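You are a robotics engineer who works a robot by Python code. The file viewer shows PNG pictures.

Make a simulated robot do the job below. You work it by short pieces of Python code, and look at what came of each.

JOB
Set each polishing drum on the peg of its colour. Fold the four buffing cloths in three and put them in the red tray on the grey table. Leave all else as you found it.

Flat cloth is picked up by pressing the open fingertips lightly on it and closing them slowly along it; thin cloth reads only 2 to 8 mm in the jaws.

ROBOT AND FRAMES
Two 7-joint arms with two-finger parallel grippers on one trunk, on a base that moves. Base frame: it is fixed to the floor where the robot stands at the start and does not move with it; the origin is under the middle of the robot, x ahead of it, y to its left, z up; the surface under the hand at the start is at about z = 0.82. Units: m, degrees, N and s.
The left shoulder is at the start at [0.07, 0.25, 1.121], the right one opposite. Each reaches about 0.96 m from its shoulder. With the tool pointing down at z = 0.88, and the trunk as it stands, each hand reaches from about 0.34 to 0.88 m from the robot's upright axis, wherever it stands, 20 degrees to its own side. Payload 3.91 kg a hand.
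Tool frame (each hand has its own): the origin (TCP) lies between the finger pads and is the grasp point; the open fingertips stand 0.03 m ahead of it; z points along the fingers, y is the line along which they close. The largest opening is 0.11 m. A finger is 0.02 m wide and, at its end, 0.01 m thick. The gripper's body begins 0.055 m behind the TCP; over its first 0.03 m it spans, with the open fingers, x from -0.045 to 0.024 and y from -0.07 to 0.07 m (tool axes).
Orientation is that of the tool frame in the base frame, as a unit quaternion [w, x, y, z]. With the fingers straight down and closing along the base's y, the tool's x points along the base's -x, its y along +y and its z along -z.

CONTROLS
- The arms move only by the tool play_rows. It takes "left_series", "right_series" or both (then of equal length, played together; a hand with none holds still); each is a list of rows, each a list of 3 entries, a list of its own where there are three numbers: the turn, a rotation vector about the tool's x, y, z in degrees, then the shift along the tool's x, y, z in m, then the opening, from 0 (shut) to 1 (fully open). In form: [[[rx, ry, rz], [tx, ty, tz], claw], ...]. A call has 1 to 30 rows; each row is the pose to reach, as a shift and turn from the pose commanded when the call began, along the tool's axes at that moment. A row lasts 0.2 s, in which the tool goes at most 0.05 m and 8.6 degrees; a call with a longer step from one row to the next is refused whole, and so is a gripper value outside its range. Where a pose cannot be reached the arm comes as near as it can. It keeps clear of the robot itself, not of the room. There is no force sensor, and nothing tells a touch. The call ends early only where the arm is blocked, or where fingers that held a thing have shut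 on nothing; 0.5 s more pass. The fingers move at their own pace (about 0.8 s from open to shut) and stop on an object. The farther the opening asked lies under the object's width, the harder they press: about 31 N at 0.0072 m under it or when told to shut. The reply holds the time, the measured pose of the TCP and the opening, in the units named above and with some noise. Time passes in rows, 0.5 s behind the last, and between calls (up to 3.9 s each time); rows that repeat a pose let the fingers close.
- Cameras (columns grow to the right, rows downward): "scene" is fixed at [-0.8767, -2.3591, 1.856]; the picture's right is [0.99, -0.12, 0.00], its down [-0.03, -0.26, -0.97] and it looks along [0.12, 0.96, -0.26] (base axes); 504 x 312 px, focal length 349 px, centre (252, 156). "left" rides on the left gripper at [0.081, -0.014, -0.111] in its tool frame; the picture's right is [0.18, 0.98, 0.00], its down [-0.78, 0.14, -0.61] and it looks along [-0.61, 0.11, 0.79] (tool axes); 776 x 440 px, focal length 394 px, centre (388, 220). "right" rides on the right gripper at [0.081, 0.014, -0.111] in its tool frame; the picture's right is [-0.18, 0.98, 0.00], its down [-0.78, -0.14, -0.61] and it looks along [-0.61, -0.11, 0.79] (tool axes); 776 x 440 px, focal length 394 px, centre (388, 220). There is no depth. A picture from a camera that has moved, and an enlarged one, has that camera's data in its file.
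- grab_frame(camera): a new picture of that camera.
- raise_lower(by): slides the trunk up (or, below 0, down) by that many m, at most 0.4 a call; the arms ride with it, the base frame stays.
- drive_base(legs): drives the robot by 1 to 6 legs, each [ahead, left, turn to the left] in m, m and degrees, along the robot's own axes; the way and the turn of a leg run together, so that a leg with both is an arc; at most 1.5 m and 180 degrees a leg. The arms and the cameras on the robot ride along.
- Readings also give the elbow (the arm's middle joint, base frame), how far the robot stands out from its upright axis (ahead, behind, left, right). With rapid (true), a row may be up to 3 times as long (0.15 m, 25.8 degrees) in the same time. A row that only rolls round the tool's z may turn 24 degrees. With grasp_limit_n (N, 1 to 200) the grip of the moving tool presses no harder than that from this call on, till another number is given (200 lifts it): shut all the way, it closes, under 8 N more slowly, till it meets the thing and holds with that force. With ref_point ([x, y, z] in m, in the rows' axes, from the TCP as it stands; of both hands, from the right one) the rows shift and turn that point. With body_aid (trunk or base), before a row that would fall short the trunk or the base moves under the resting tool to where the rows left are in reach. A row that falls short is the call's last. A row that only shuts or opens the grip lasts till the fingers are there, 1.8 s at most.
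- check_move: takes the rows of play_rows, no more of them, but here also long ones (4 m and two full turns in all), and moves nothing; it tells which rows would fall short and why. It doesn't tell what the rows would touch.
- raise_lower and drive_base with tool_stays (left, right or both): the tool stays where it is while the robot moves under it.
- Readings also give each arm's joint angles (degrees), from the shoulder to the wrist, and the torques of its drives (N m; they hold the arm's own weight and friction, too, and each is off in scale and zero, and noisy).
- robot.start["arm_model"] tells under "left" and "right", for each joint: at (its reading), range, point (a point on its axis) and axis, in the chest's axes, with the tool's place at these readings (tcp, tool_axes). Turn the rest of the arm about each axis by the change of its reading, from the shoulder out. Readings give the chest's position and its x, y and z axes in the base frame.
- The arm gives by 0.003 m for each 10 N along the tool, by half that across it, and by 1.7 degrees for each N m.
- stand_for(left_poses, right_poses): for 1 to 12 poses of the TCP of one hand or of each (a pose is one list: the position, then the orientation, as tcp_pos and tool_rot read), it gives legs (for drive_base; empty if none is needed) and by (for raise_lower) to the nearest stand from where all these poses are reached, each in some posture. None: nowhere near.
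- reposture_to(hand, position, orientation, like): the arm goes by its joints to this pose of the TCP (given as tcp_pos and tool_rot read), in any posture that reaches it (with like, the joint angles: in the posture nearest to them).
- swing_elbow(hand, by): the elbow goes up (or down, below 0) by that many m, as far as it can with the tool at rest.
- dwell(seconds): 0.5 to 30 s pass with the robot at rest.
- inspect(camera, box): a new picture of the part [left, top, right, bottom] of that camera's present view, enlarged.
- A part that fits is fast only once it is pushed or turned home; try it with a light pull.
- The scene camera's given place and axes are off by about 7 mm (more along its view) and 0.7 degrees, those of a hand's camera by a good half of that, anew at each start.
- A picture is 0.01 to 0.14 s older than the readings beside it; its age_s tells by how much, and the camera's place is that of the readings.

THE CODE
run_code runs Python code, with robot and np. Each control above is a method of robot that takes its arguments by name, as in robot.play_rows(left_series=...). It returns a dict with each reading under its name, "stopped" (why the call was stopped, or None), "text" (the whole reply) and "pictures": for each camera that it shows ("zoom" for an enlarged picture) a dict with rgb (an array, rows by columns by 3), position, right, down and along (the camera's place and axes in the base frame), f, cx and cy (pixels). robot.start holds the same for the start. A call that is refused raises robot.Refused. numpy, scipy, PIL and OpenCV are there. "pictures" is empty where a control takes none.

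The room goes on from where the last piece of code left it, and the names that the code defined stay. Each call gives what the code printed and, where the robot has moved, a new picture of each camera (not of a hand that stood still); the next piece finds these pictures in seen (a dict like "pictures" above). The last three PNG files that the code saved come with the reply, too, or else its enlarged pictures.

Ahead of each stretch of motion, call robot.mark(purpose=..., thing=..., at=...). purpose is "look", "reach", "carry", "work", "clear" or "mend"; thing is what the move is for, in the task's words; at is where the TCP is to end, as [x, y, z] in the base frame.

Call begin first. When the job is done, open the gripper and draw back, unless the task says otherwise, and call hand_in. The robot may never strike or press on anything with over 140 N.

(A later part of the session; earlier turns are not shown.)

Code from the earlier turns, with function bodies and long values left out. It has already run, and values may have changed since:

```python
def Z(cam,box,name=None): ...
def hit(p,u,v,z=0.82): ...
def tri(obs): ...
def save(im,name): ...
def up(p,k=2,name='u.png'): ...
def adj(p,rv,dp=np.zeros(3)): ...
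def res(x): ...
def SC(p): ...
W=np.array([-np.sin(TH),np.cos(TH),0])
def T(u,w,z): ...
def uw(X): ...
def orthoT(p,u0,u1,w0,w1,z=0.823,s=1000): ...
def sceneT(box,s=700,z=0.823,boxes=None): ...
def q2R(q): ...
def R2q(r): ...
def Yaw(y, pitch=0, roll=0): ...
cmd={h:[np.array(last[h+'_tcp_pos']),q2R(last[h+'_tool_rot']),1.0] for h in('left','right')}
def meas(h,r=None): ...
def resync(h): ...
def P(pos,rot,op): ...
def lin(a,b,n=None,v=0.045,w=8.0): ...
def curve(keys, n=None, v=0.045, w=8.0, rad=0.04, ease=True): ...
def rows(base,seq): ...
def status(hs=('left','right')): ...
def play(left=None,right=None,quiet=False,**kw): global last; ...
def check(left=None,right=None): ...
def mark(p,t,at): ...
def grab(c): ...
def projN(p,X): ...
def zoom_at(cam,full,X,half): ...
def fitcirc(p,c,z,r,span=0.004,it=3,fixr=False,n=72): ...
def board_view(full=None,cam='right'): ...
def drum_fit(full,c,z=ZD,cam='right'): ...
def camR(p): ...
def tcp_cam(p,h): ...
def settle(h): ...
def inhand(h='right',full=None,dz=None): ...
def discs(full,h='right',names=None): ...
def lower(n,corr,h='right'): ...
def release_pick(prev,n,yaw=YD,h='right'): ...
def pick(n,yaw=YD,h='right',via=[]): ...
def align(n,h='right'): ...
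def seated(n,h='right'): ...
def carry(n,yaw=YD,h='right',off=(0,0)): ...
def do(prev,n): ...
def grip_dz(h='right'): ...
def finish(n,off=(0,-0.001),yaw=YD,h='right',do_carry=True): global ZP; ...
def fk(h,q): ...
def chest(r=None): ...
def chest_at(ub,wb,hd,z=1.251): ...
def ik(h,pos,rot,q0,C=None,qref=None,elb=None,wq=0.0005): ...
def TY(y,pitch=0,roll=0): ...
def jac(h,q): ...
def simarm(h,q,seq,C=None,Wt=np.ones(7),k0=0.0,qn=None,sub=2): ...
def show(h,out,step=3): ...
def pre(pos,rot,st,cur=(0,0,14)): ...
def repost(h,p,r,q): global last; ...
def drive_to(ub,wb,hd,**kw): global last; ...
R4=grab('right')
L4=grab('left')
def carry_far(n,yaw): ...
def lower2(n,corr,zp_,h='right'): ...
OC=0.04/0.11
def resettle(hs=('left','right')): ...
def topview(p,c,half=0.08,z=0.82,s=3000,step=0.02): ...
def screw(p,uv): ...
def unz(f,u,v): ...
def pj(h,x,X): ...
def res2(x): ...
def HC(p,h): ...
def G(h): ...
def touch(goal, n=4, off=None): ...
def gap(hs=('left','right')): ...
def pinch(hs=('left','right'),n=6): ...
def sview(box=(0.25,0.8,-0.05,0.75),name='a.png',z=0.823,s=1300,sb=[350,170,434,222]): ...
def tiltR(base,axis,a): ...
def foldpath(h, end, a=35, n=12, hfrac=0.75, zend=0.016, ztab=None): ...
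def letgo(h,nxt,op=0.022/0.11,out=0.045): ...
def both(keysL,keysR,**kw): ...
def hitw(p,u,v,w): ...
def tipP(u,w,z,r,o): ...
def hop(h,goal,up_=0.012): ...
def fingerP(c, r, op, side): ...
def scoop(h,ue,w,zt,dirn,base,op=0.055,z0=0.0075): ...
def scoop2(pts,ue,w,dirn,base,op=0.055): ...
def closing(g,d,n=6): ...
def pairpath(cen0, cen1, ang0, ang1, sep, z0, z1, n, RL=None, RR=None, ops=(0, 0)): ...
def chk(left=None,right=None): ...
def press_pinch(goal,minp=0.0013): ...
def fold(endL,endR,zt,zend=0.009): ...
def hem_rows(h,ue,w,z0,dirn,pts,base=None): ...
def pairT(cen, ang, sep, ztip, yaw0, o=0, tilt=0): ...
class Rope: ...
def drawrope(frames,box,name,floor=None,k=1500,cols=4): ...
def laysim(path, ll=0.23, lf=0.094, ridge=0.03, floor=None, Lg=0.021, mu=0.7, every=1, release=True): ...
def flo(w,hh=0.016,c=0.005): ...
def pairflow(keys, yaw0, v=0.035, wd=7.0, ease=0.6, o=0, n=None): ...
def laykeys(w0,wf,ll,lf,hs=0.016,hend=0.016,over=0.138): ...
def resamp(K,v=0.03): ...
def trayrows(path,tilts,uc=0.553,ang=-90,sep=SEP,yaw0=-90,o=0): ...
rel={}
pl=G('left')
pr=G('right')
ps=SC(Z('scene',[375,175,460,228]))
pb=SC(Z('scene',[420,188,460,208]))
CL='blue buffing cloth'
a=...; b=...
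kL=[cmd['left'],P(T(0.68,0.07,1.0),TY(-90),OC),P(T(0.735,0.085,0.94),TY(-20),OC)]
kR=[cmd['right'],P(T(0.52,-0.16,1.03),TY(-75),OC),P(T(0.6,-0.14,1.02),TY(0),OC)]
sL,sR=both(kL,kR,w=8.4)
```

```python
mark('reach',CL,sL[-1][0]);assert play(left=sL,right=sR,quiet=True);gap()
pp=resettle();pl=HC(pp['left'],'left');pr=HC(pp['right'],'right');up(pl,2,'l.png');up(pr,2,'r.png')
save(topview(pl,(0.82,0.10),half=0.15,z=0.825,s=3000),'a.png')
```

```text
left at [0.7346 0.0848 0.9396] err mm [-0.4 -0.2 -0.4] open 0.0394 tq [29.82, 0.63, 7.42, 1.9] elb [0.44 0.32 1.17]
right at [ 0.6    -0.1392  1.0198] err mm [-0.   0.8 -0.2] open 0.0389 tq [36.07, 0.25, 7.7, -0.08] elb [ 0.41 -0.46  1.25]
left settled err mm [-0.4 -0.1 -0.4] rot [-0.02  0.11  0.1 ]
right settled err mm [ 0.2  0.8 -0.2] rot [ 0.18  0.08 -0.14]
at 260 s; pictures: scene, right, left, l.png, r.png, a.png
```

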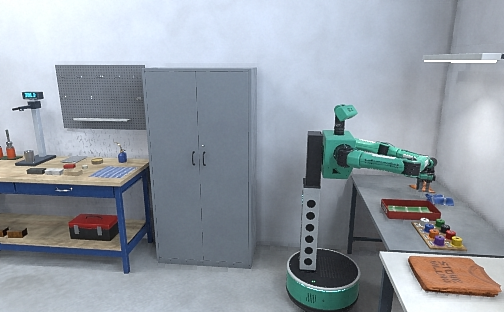

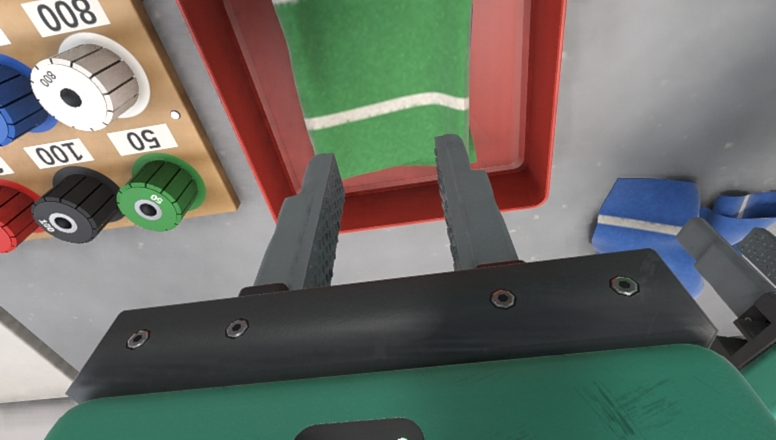

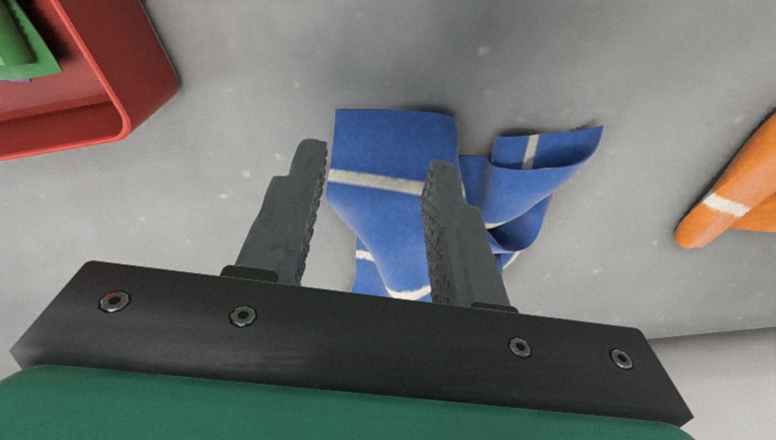

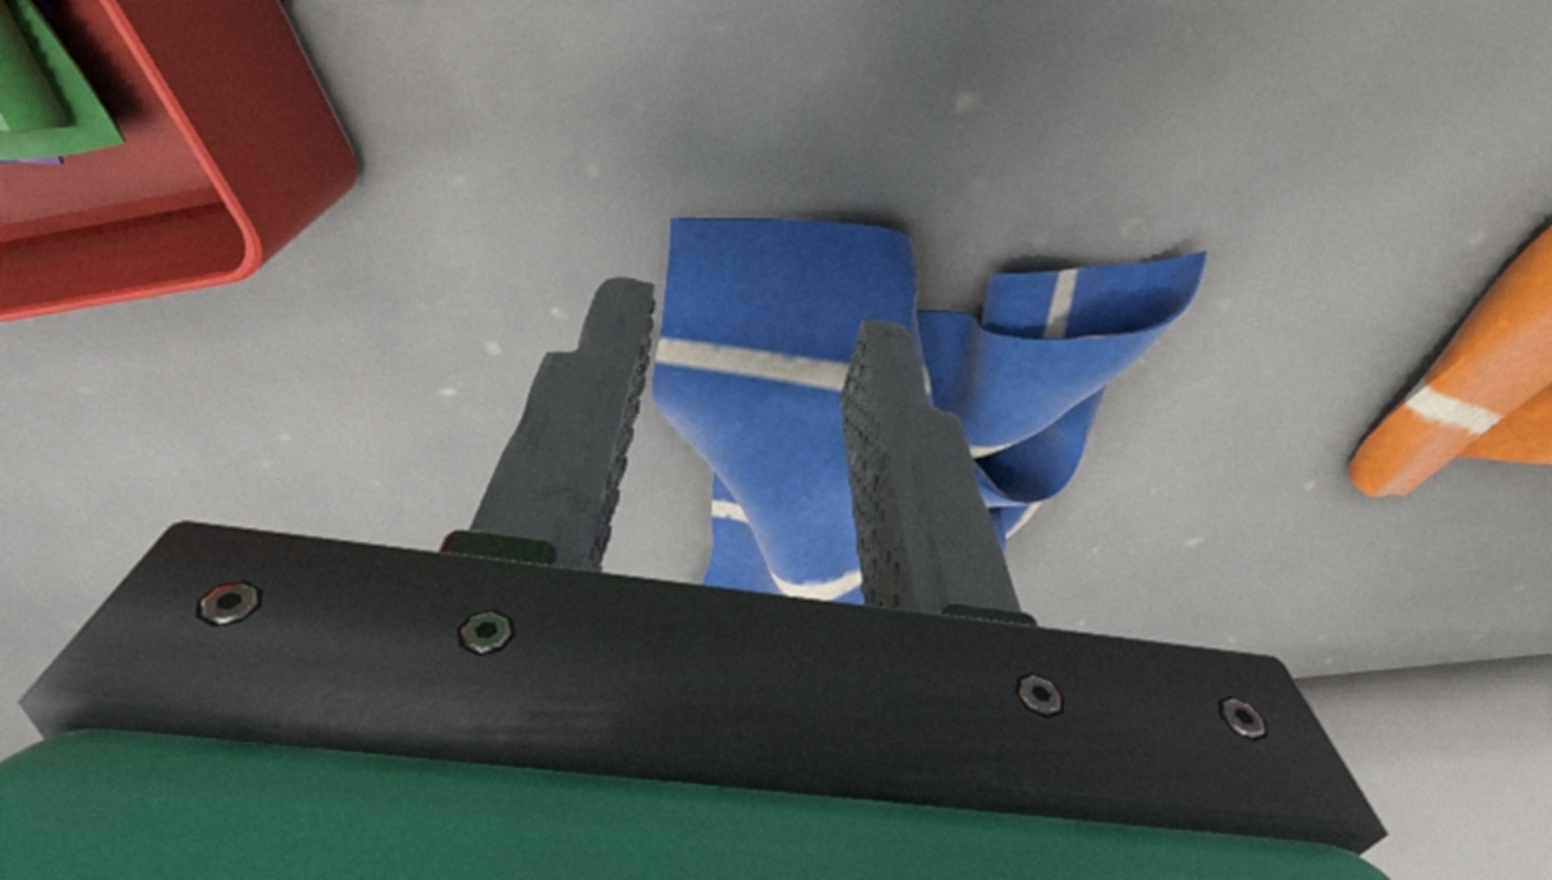

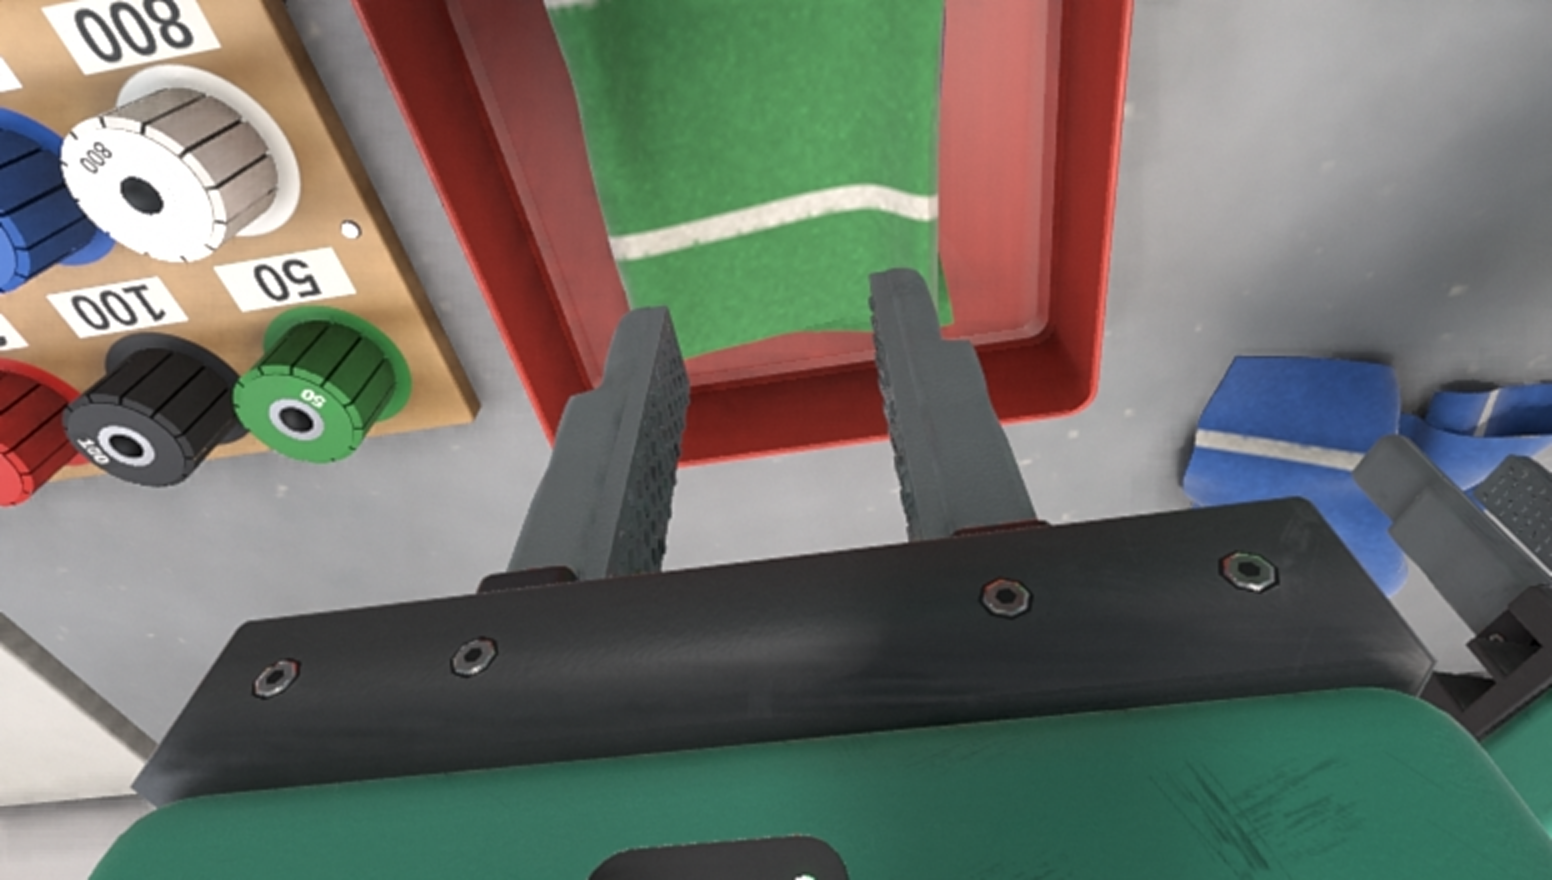

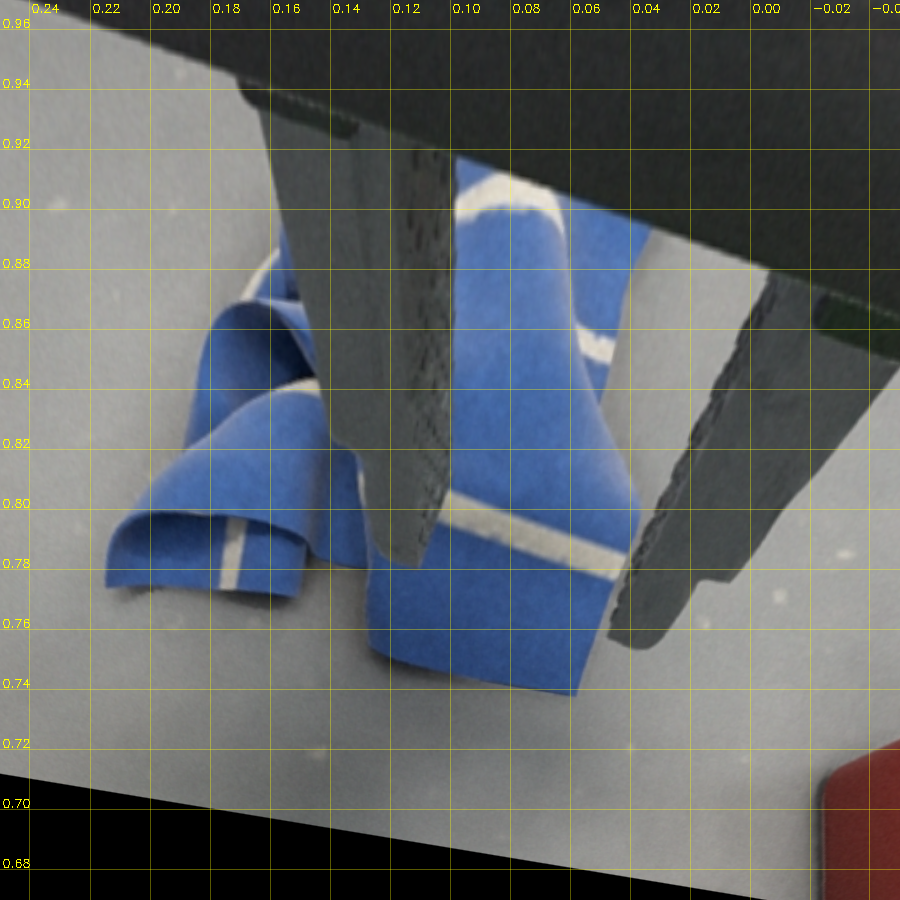

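```python
g=P(T(0.7565,0.078,0.8455),TY(-15),OC)
mark('reach',CL,g[0])
s=curve([cmd['left'],P(g[0]+[0,0,0.035],g[1],OC),P(g[0]+[0,0,0.012],g[1],OC)],v=0.035)+[P(g[0]+[0,0,0.004],g[1],OC),g]
assert chk(s);play(left=s,quiet=True);g_=gap(['left'])
up(G('left'),1.5,'l.png')
```

```text
left at [0.7577 0.0772 0.8486] err mm [ 1.2 -0.8  3.1] open 0.0394 tq [25.55, -0.1, 4.26, 1.57] elb [0.44 0.26 1.13]
at 262 s; pictures: scene, left, l.png
```

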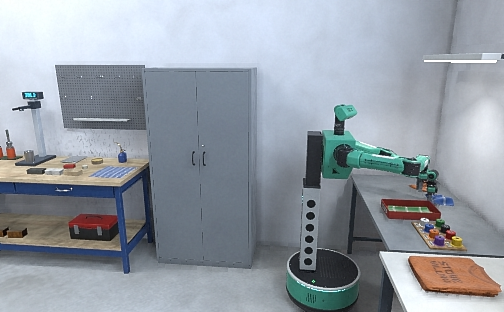

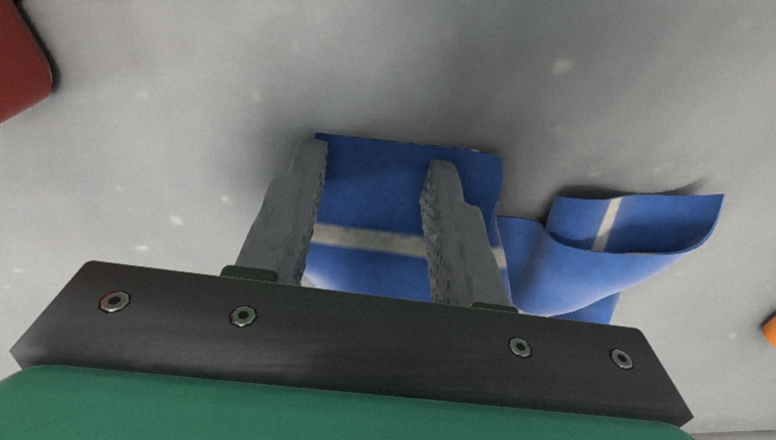

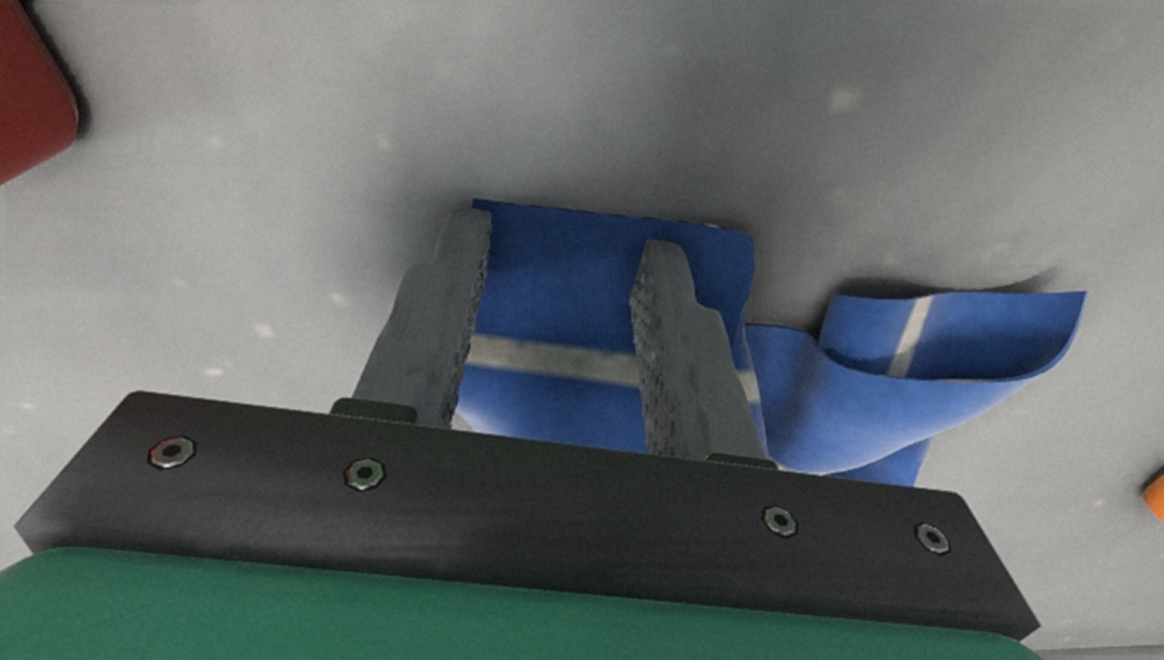

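```python
pinch(['left']);up(G('left'),1.5,'l.png');up(Z('left',[280,70,520,210]),1.5,'z.png')
```

```text
left at [0.758  0.0771 0.8485] err mm [ 1.5 -0.9  3. ] open 0.002 tq [24.77, 0.79, 5.09, 2.36] elb [0.44 0.26 1.13]
at 264 s; pictures: scene, left, l.png, z.png
```

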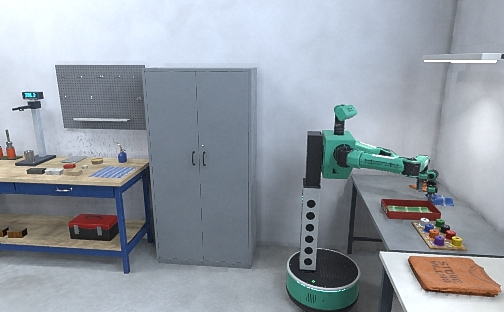

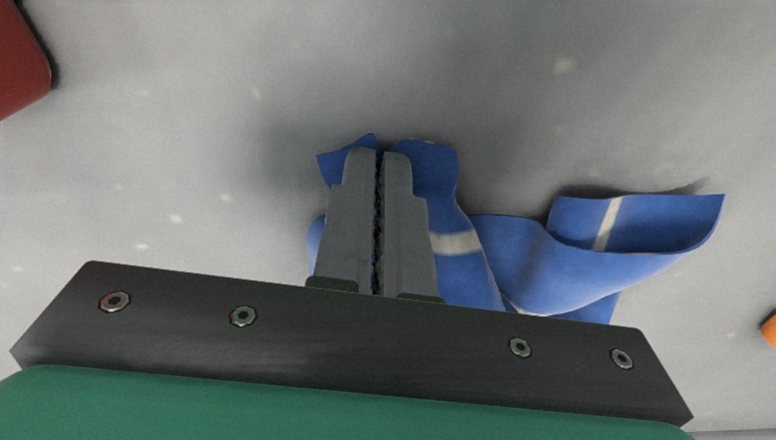

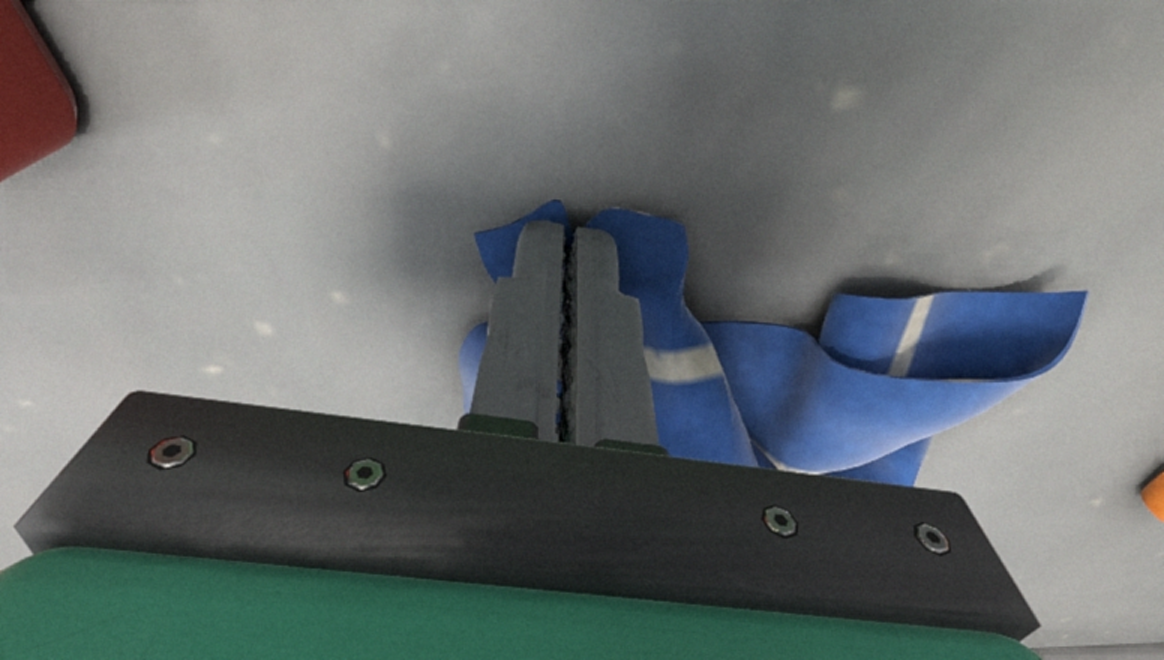

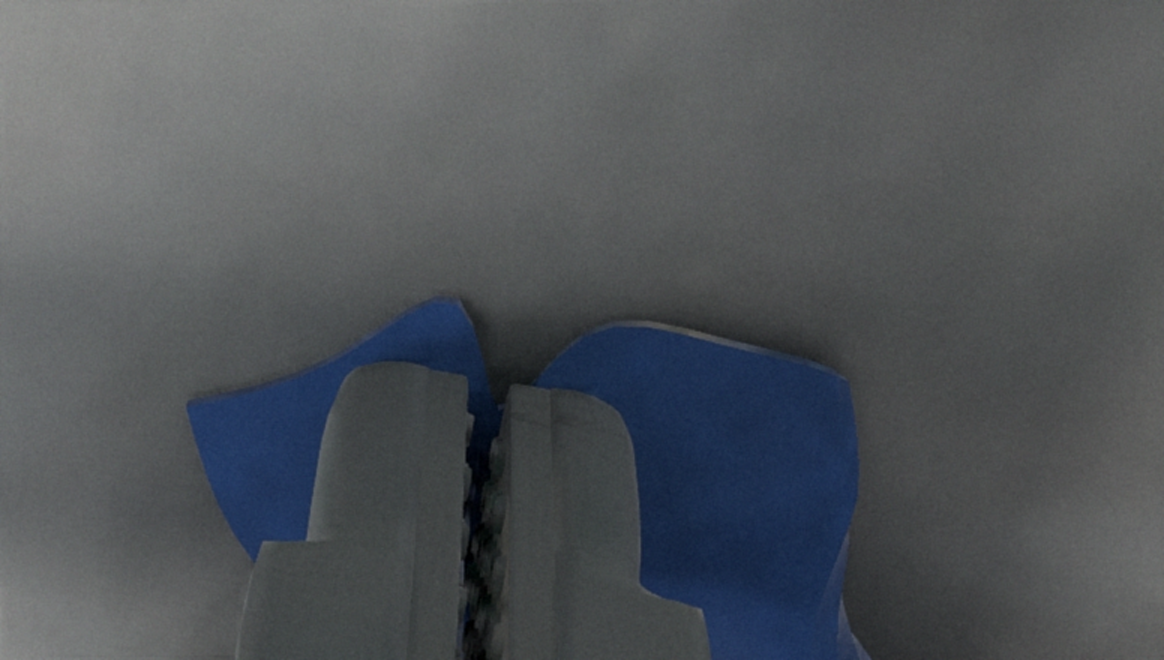

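```python
s=curve([cmd['left'],P(T(0.745,0.077,0.885),TY(-15),0),P(T(0.62,0.07,0.905),TY(-5),0),P(T(0.47,0.075,0.90),TY(0),0)],v=0.035)
assert chk(s);mark('work',CL,s[-1][0]);assert play(left=s,quiet=True);gap(['left'])
pl=G('left');pr=G('right');up(pl,1.5,'l.png');up(pr,1.5,'r.png');ps=SC(Z('scene',[380,178,450,218]));up(ps,2.5,'s.png')
```

```text
left at [0.4706 0.0758 0.9   ] err mm [0.6 0.8 0. ] open 0.002 tq [21.11, 1.22, 9.2, 3.52] elb [0.39 0.44 1.12]
at 267 s; pictures: scene, left, l.png, r.png, s.png
```

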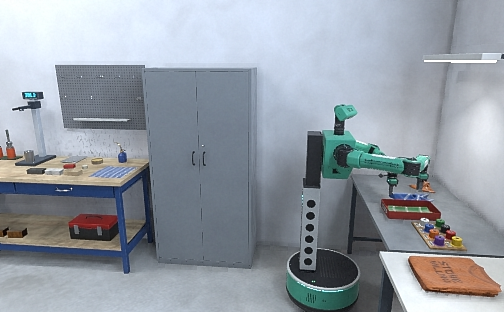

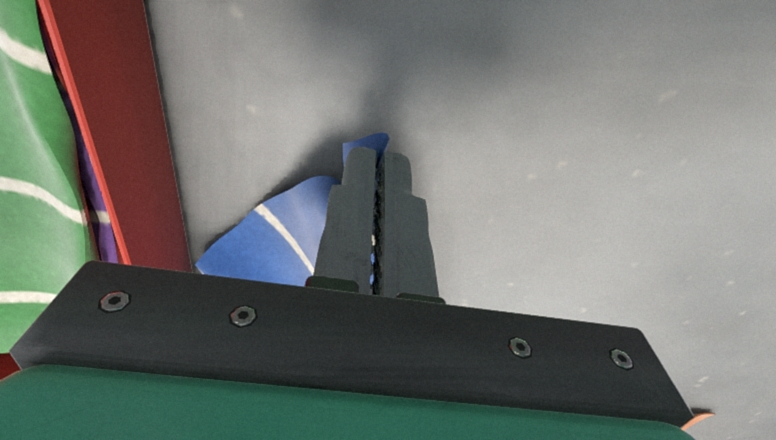

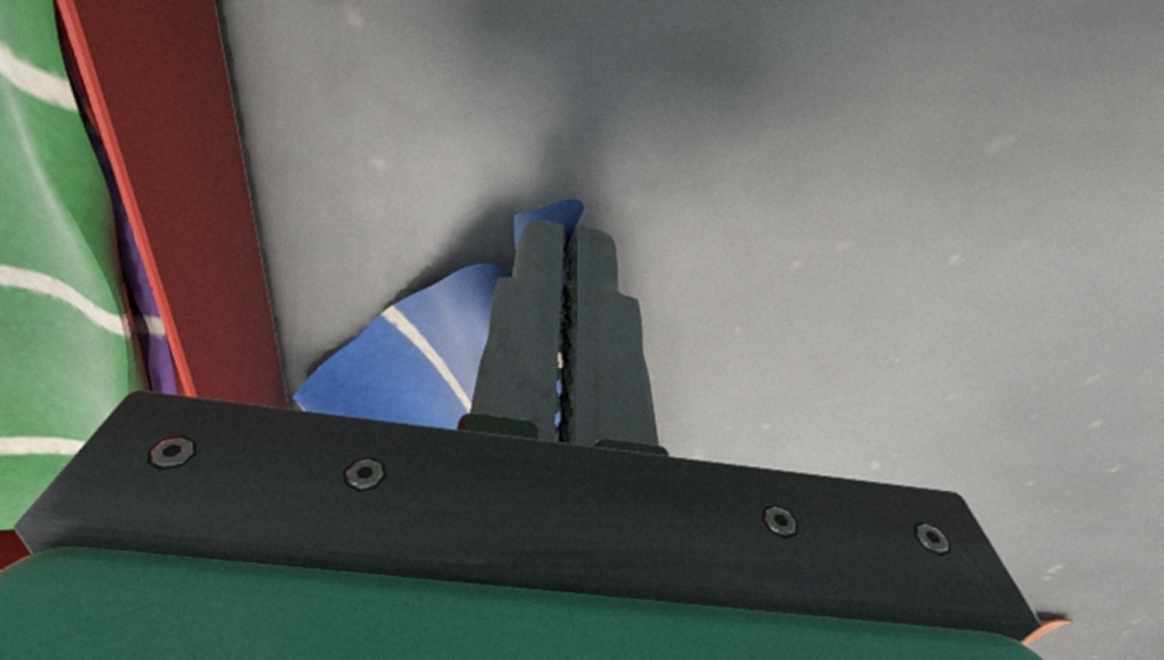

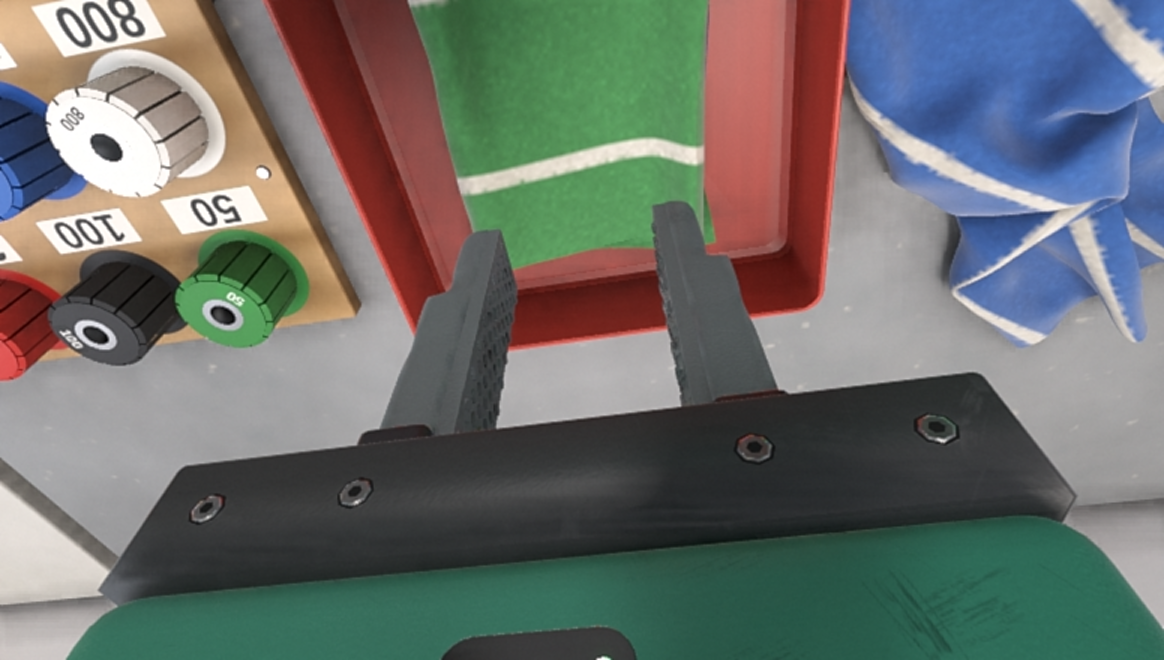

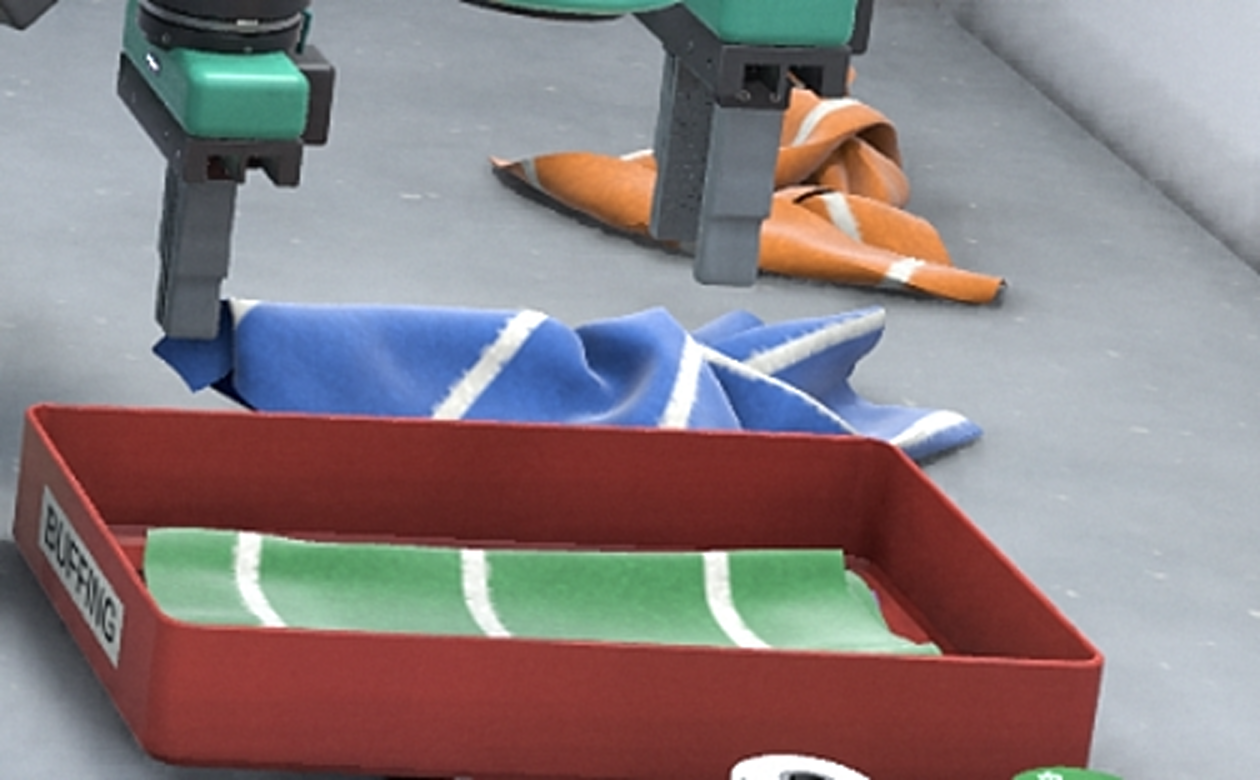

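```python
save(topview(pr,(0.68,0.05),half=0.2,z=0.83,s=2400),'a.png')
save(topview(pl,(0.55,0.05),half=0.12,z=0.825,s=3500),'b.png')
up(Z('left',[170,110,410,290]),1.5,'z.png')
```

```text
at 267 s; pictures: a.png, b.png, z.png
```

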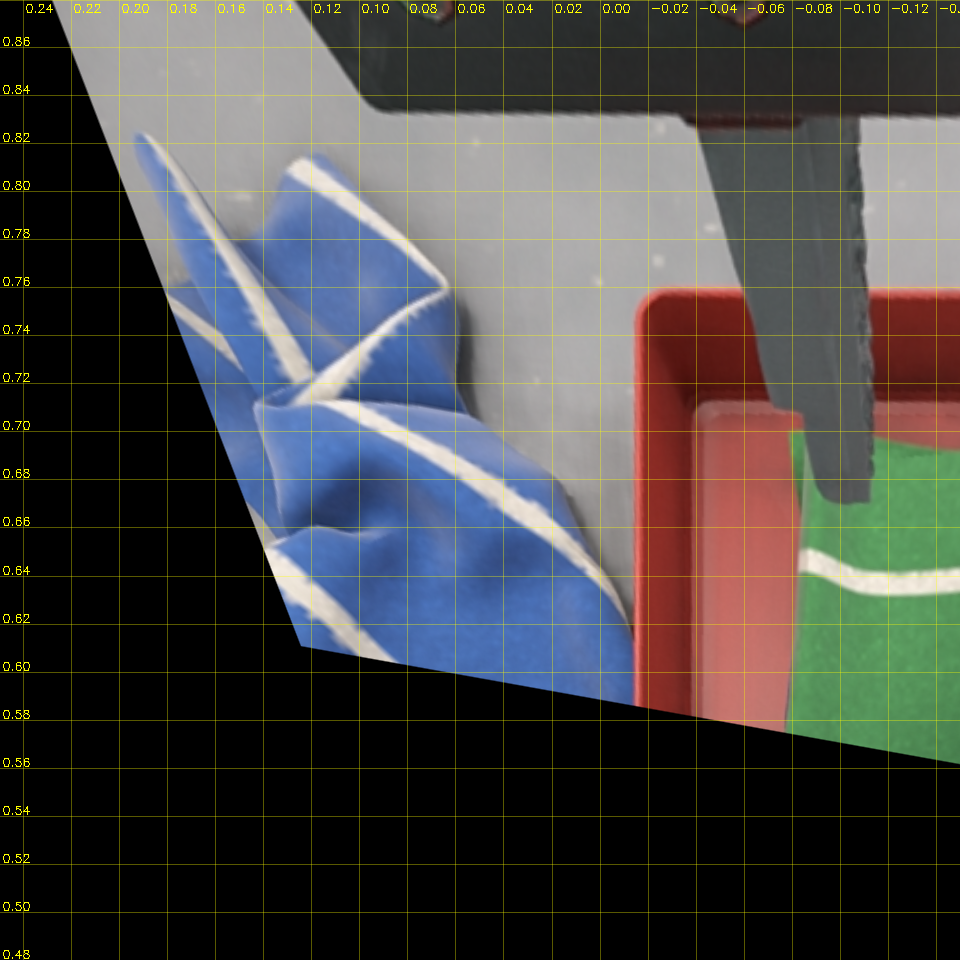

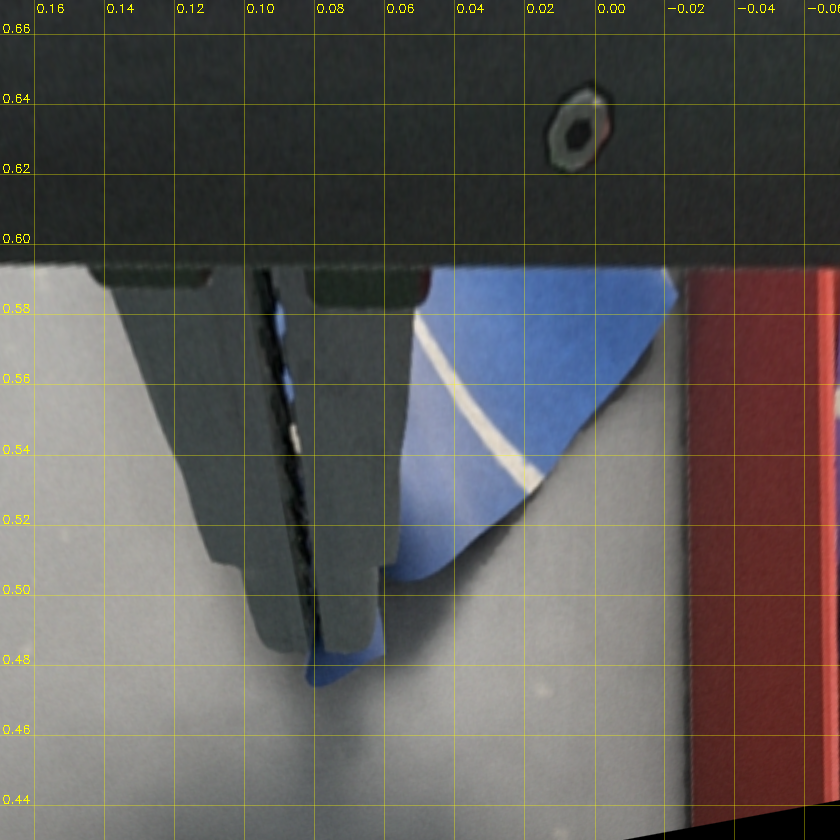

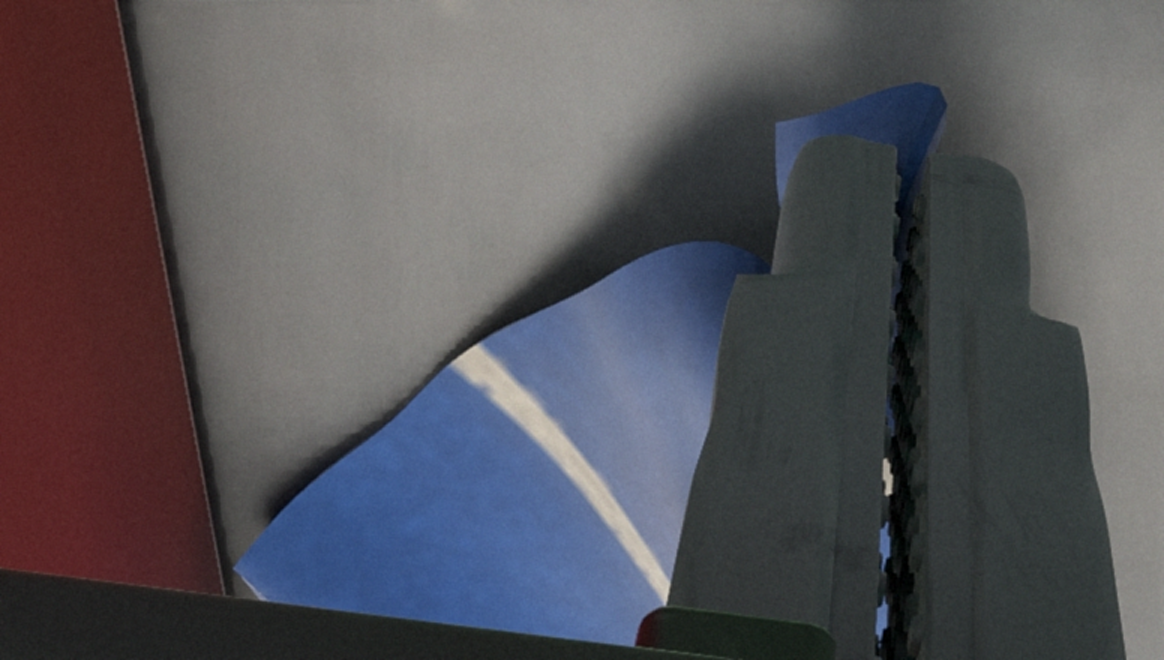

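```python
s=curve([cmd['left'],P(T(0.49,0.11,0.99),TY(0),0),P(T(0.55,0.17,1.135),TY(0),0)],v=0.04)
assert chk(s);mark('work',CL,s[-1][0]);assert play(left=s,quiet=True);gap(['left'])
pl=G('left');pr=G('right');up(pl,1.5,'l.png');up(pr,1.5,'r.png');ps=SC(Z('scene',[365,158,445,214]));up(ps,2.5,'s.png')
```

```text
left at [0.5504 0.1706 1.1354] err mm [0.4 0.6 0.4] open 0.002 tq [22.13, 0.06, 9.55, 0.53] elb [0.37 0.49 1.25]
at 271 s; pictures: scene, left, l.png, r.png, s.png
```

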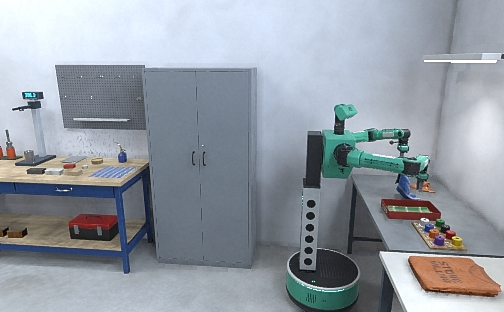

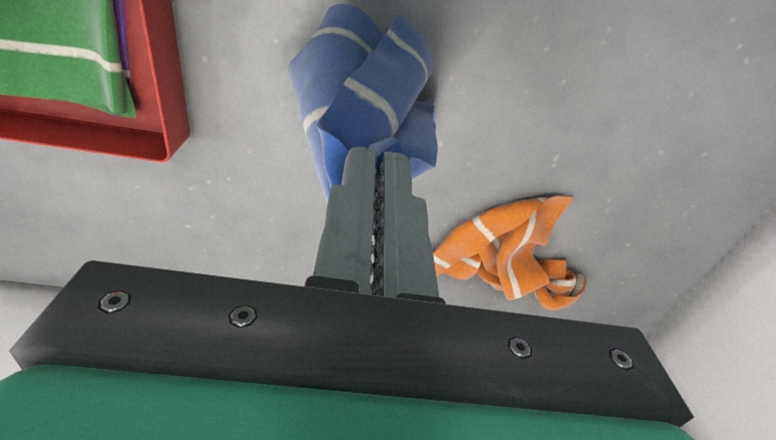

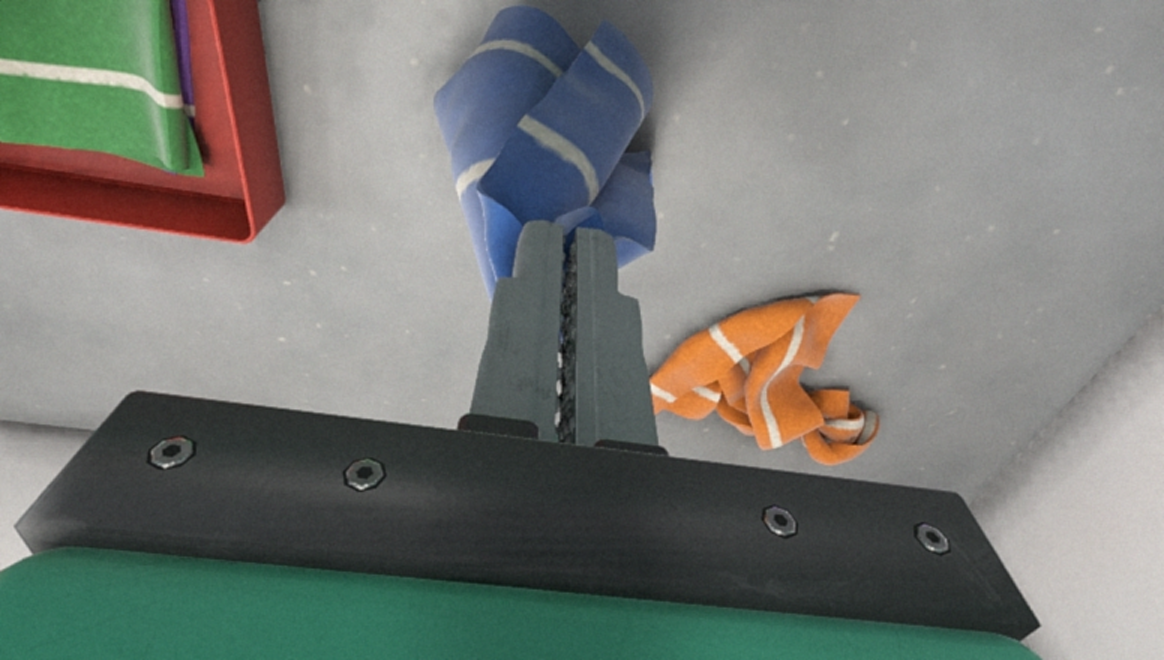

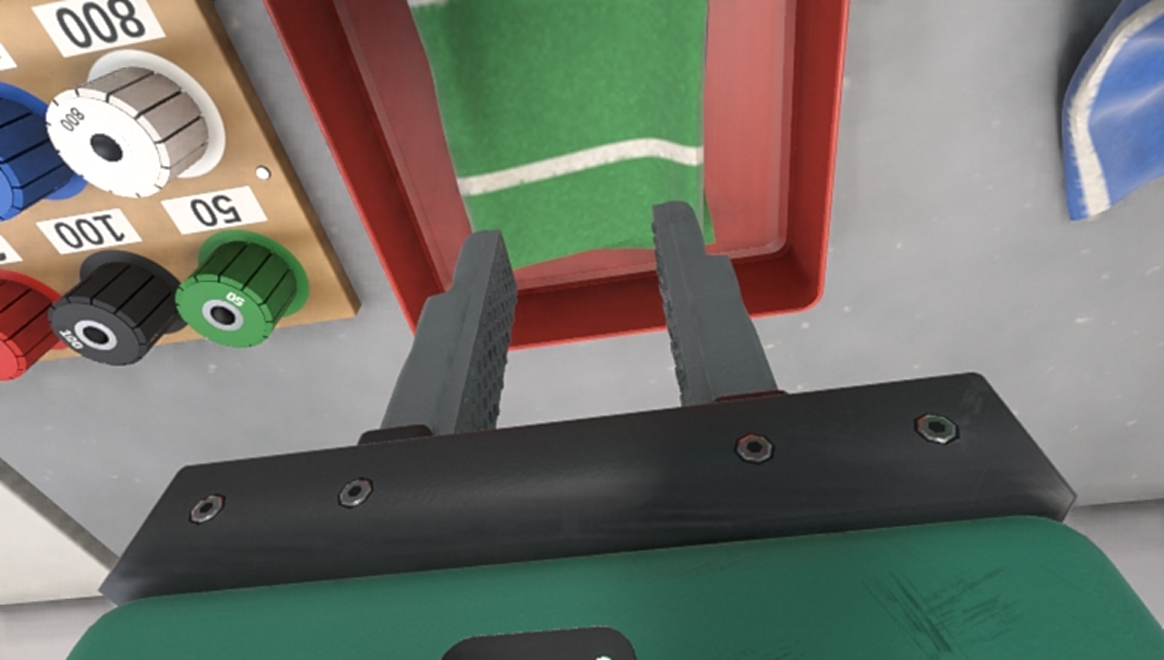

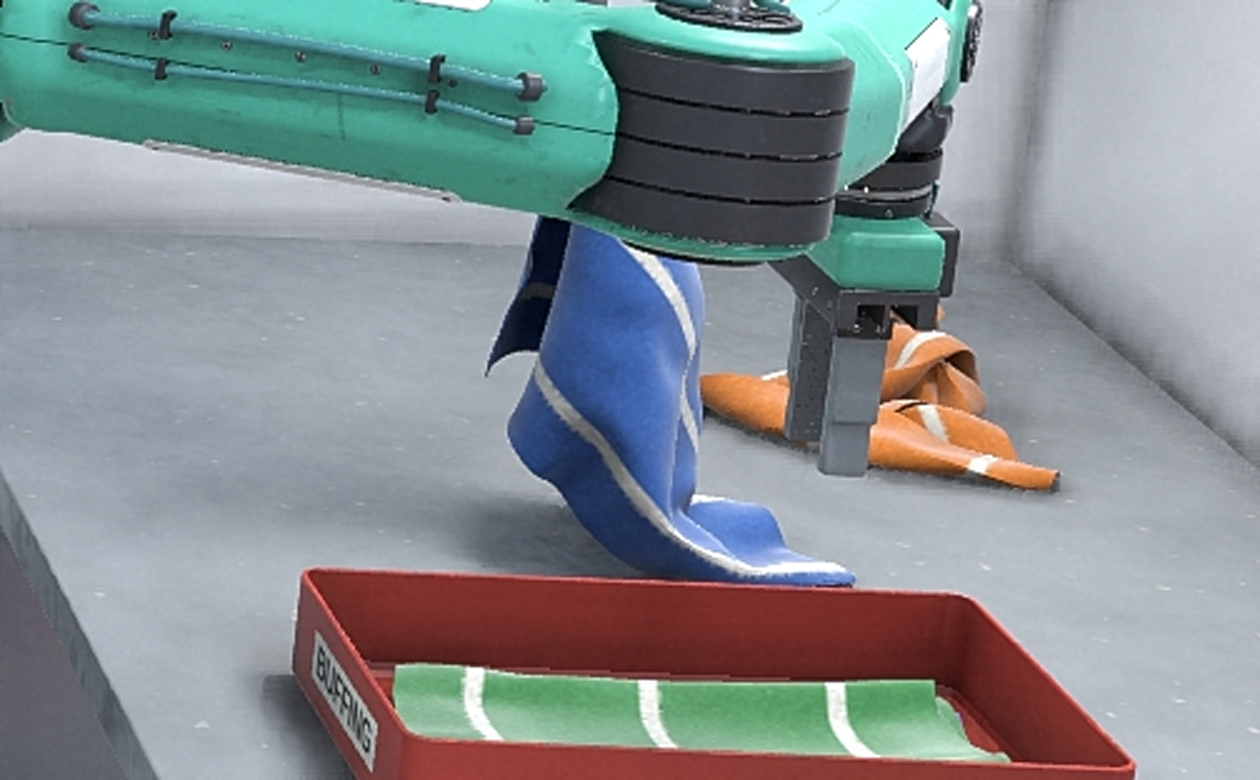

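```python
zs=SC(Z('scene',[385,166,415,192]));up(zs,2.5,'s.png')
zl=HC(Z('left',[270,0,480,170]),'left');up(zl,1.5,'l.png')
print(zs['rgb'].shape,zl['rgb'].shape)
```

```text
(312, 504, 3) (440, 776, 3)
at 271 s; pictures: s.png, l.png
```

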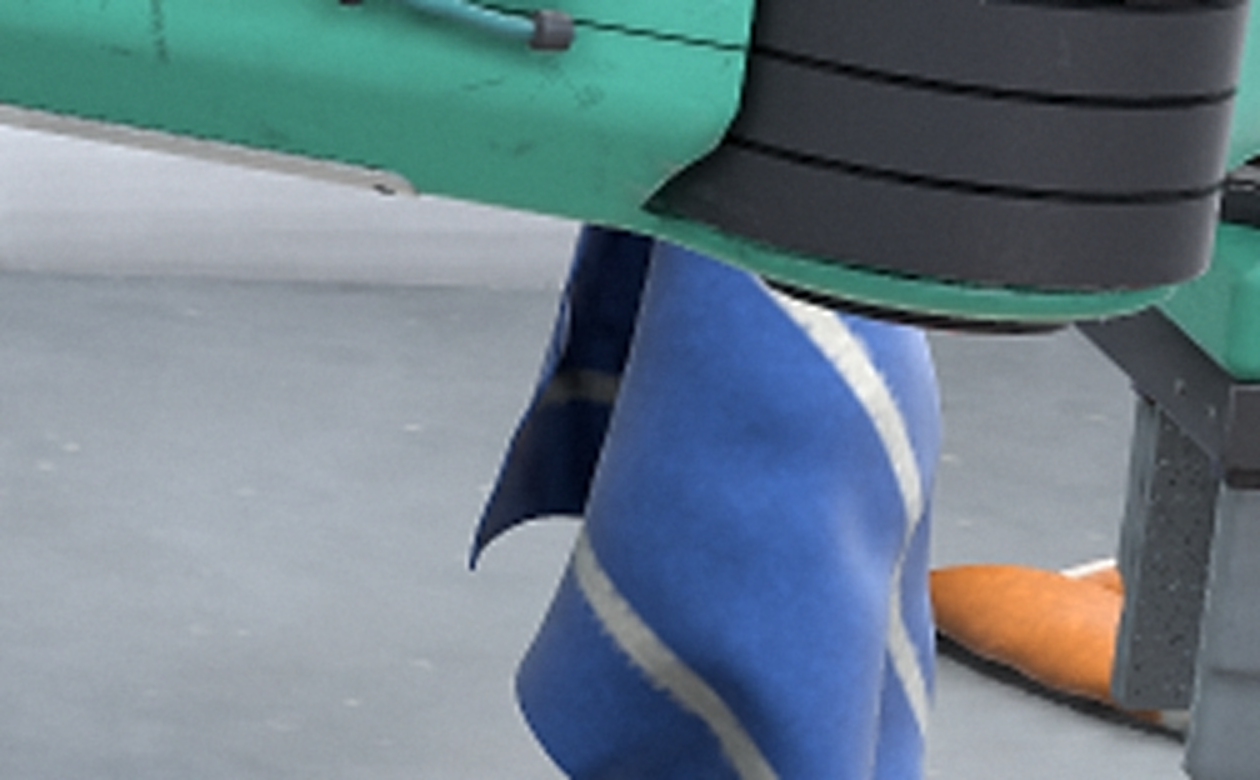

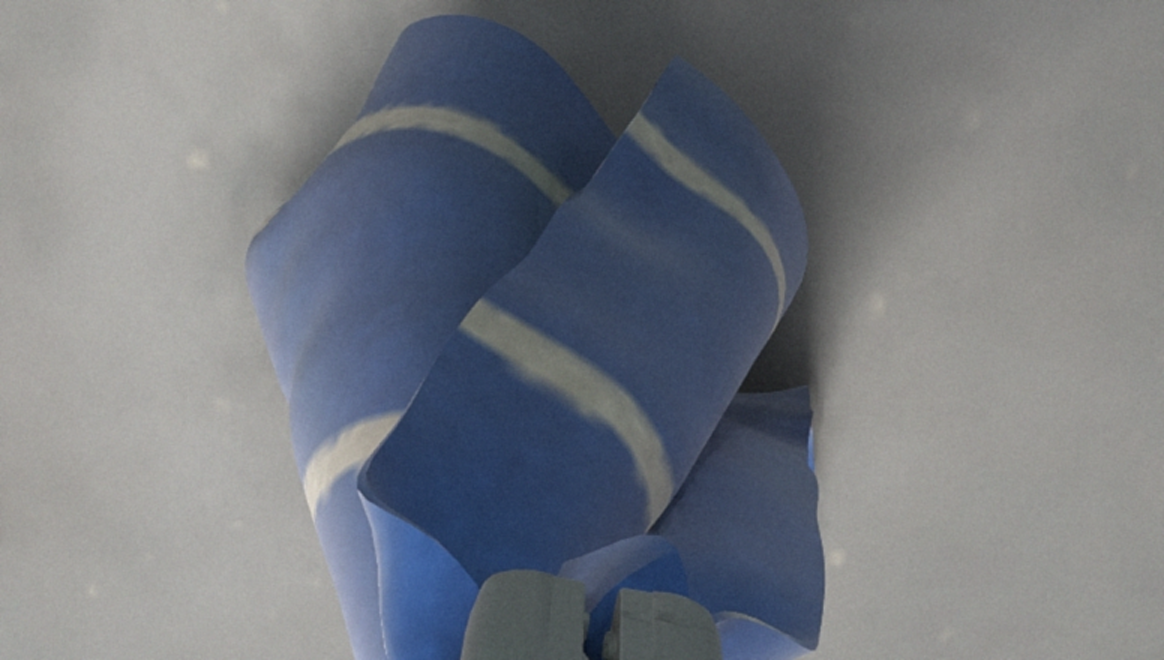

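```python
def tr2(pa,a,ka,pb,b,kb):
    X,e=tri([(pa,a[0]/ka,a[1]/ka),(pb,b[0]/kb,b[1]/kb)]);return np.round(uw(X),3),e
print('corner',tr2(zs,(472,570),2.5,zl,(678,58),1.5))
print('s3',tr2(zs,(535,402),2.5,zl,(634,120),1.5))
print('long',tr2(zs,(565,515),2.5,zl,(800,215),1.5),tr2(zs,(520,527),2.5,zl,(750,120),1.5))
print('lobe',tr2(zs,(516,685),2.5,zl,(455,15),1.5))
print('lobe stripe',tr2(zs,(580,555),2.5,zl,(420,118),1.5))
```

```text
corner (array([0.529, 0.179, 0.917]), [array([-6.9,  0.4]), array([-6.2, 15. ])])
s3 (array([0.534, 0.17 , 0.966]), [array([-12.1,   1. ]), array([-11.6,  29.3])])
long (array([0.555, 0.208, 0.923]), [array([-13.4,   1.2]), array([-12. ,  26.9])]) (array([0.54 , 0.194, 0.924]), [array([-13.7,   0.7]), array([-12.7,  29. ])])
lobe (array([0.531, 0.135, 0.902]), [array([-5. ,  0.5]), array([-3.7, 10.6])])
lobe stripe (array([0.542, 0.133, 0.938]), [array([-4.9,  0.8]), array([-3.7, 11.1])])
at 271 s; pictures: none, as the robot has not moved
```

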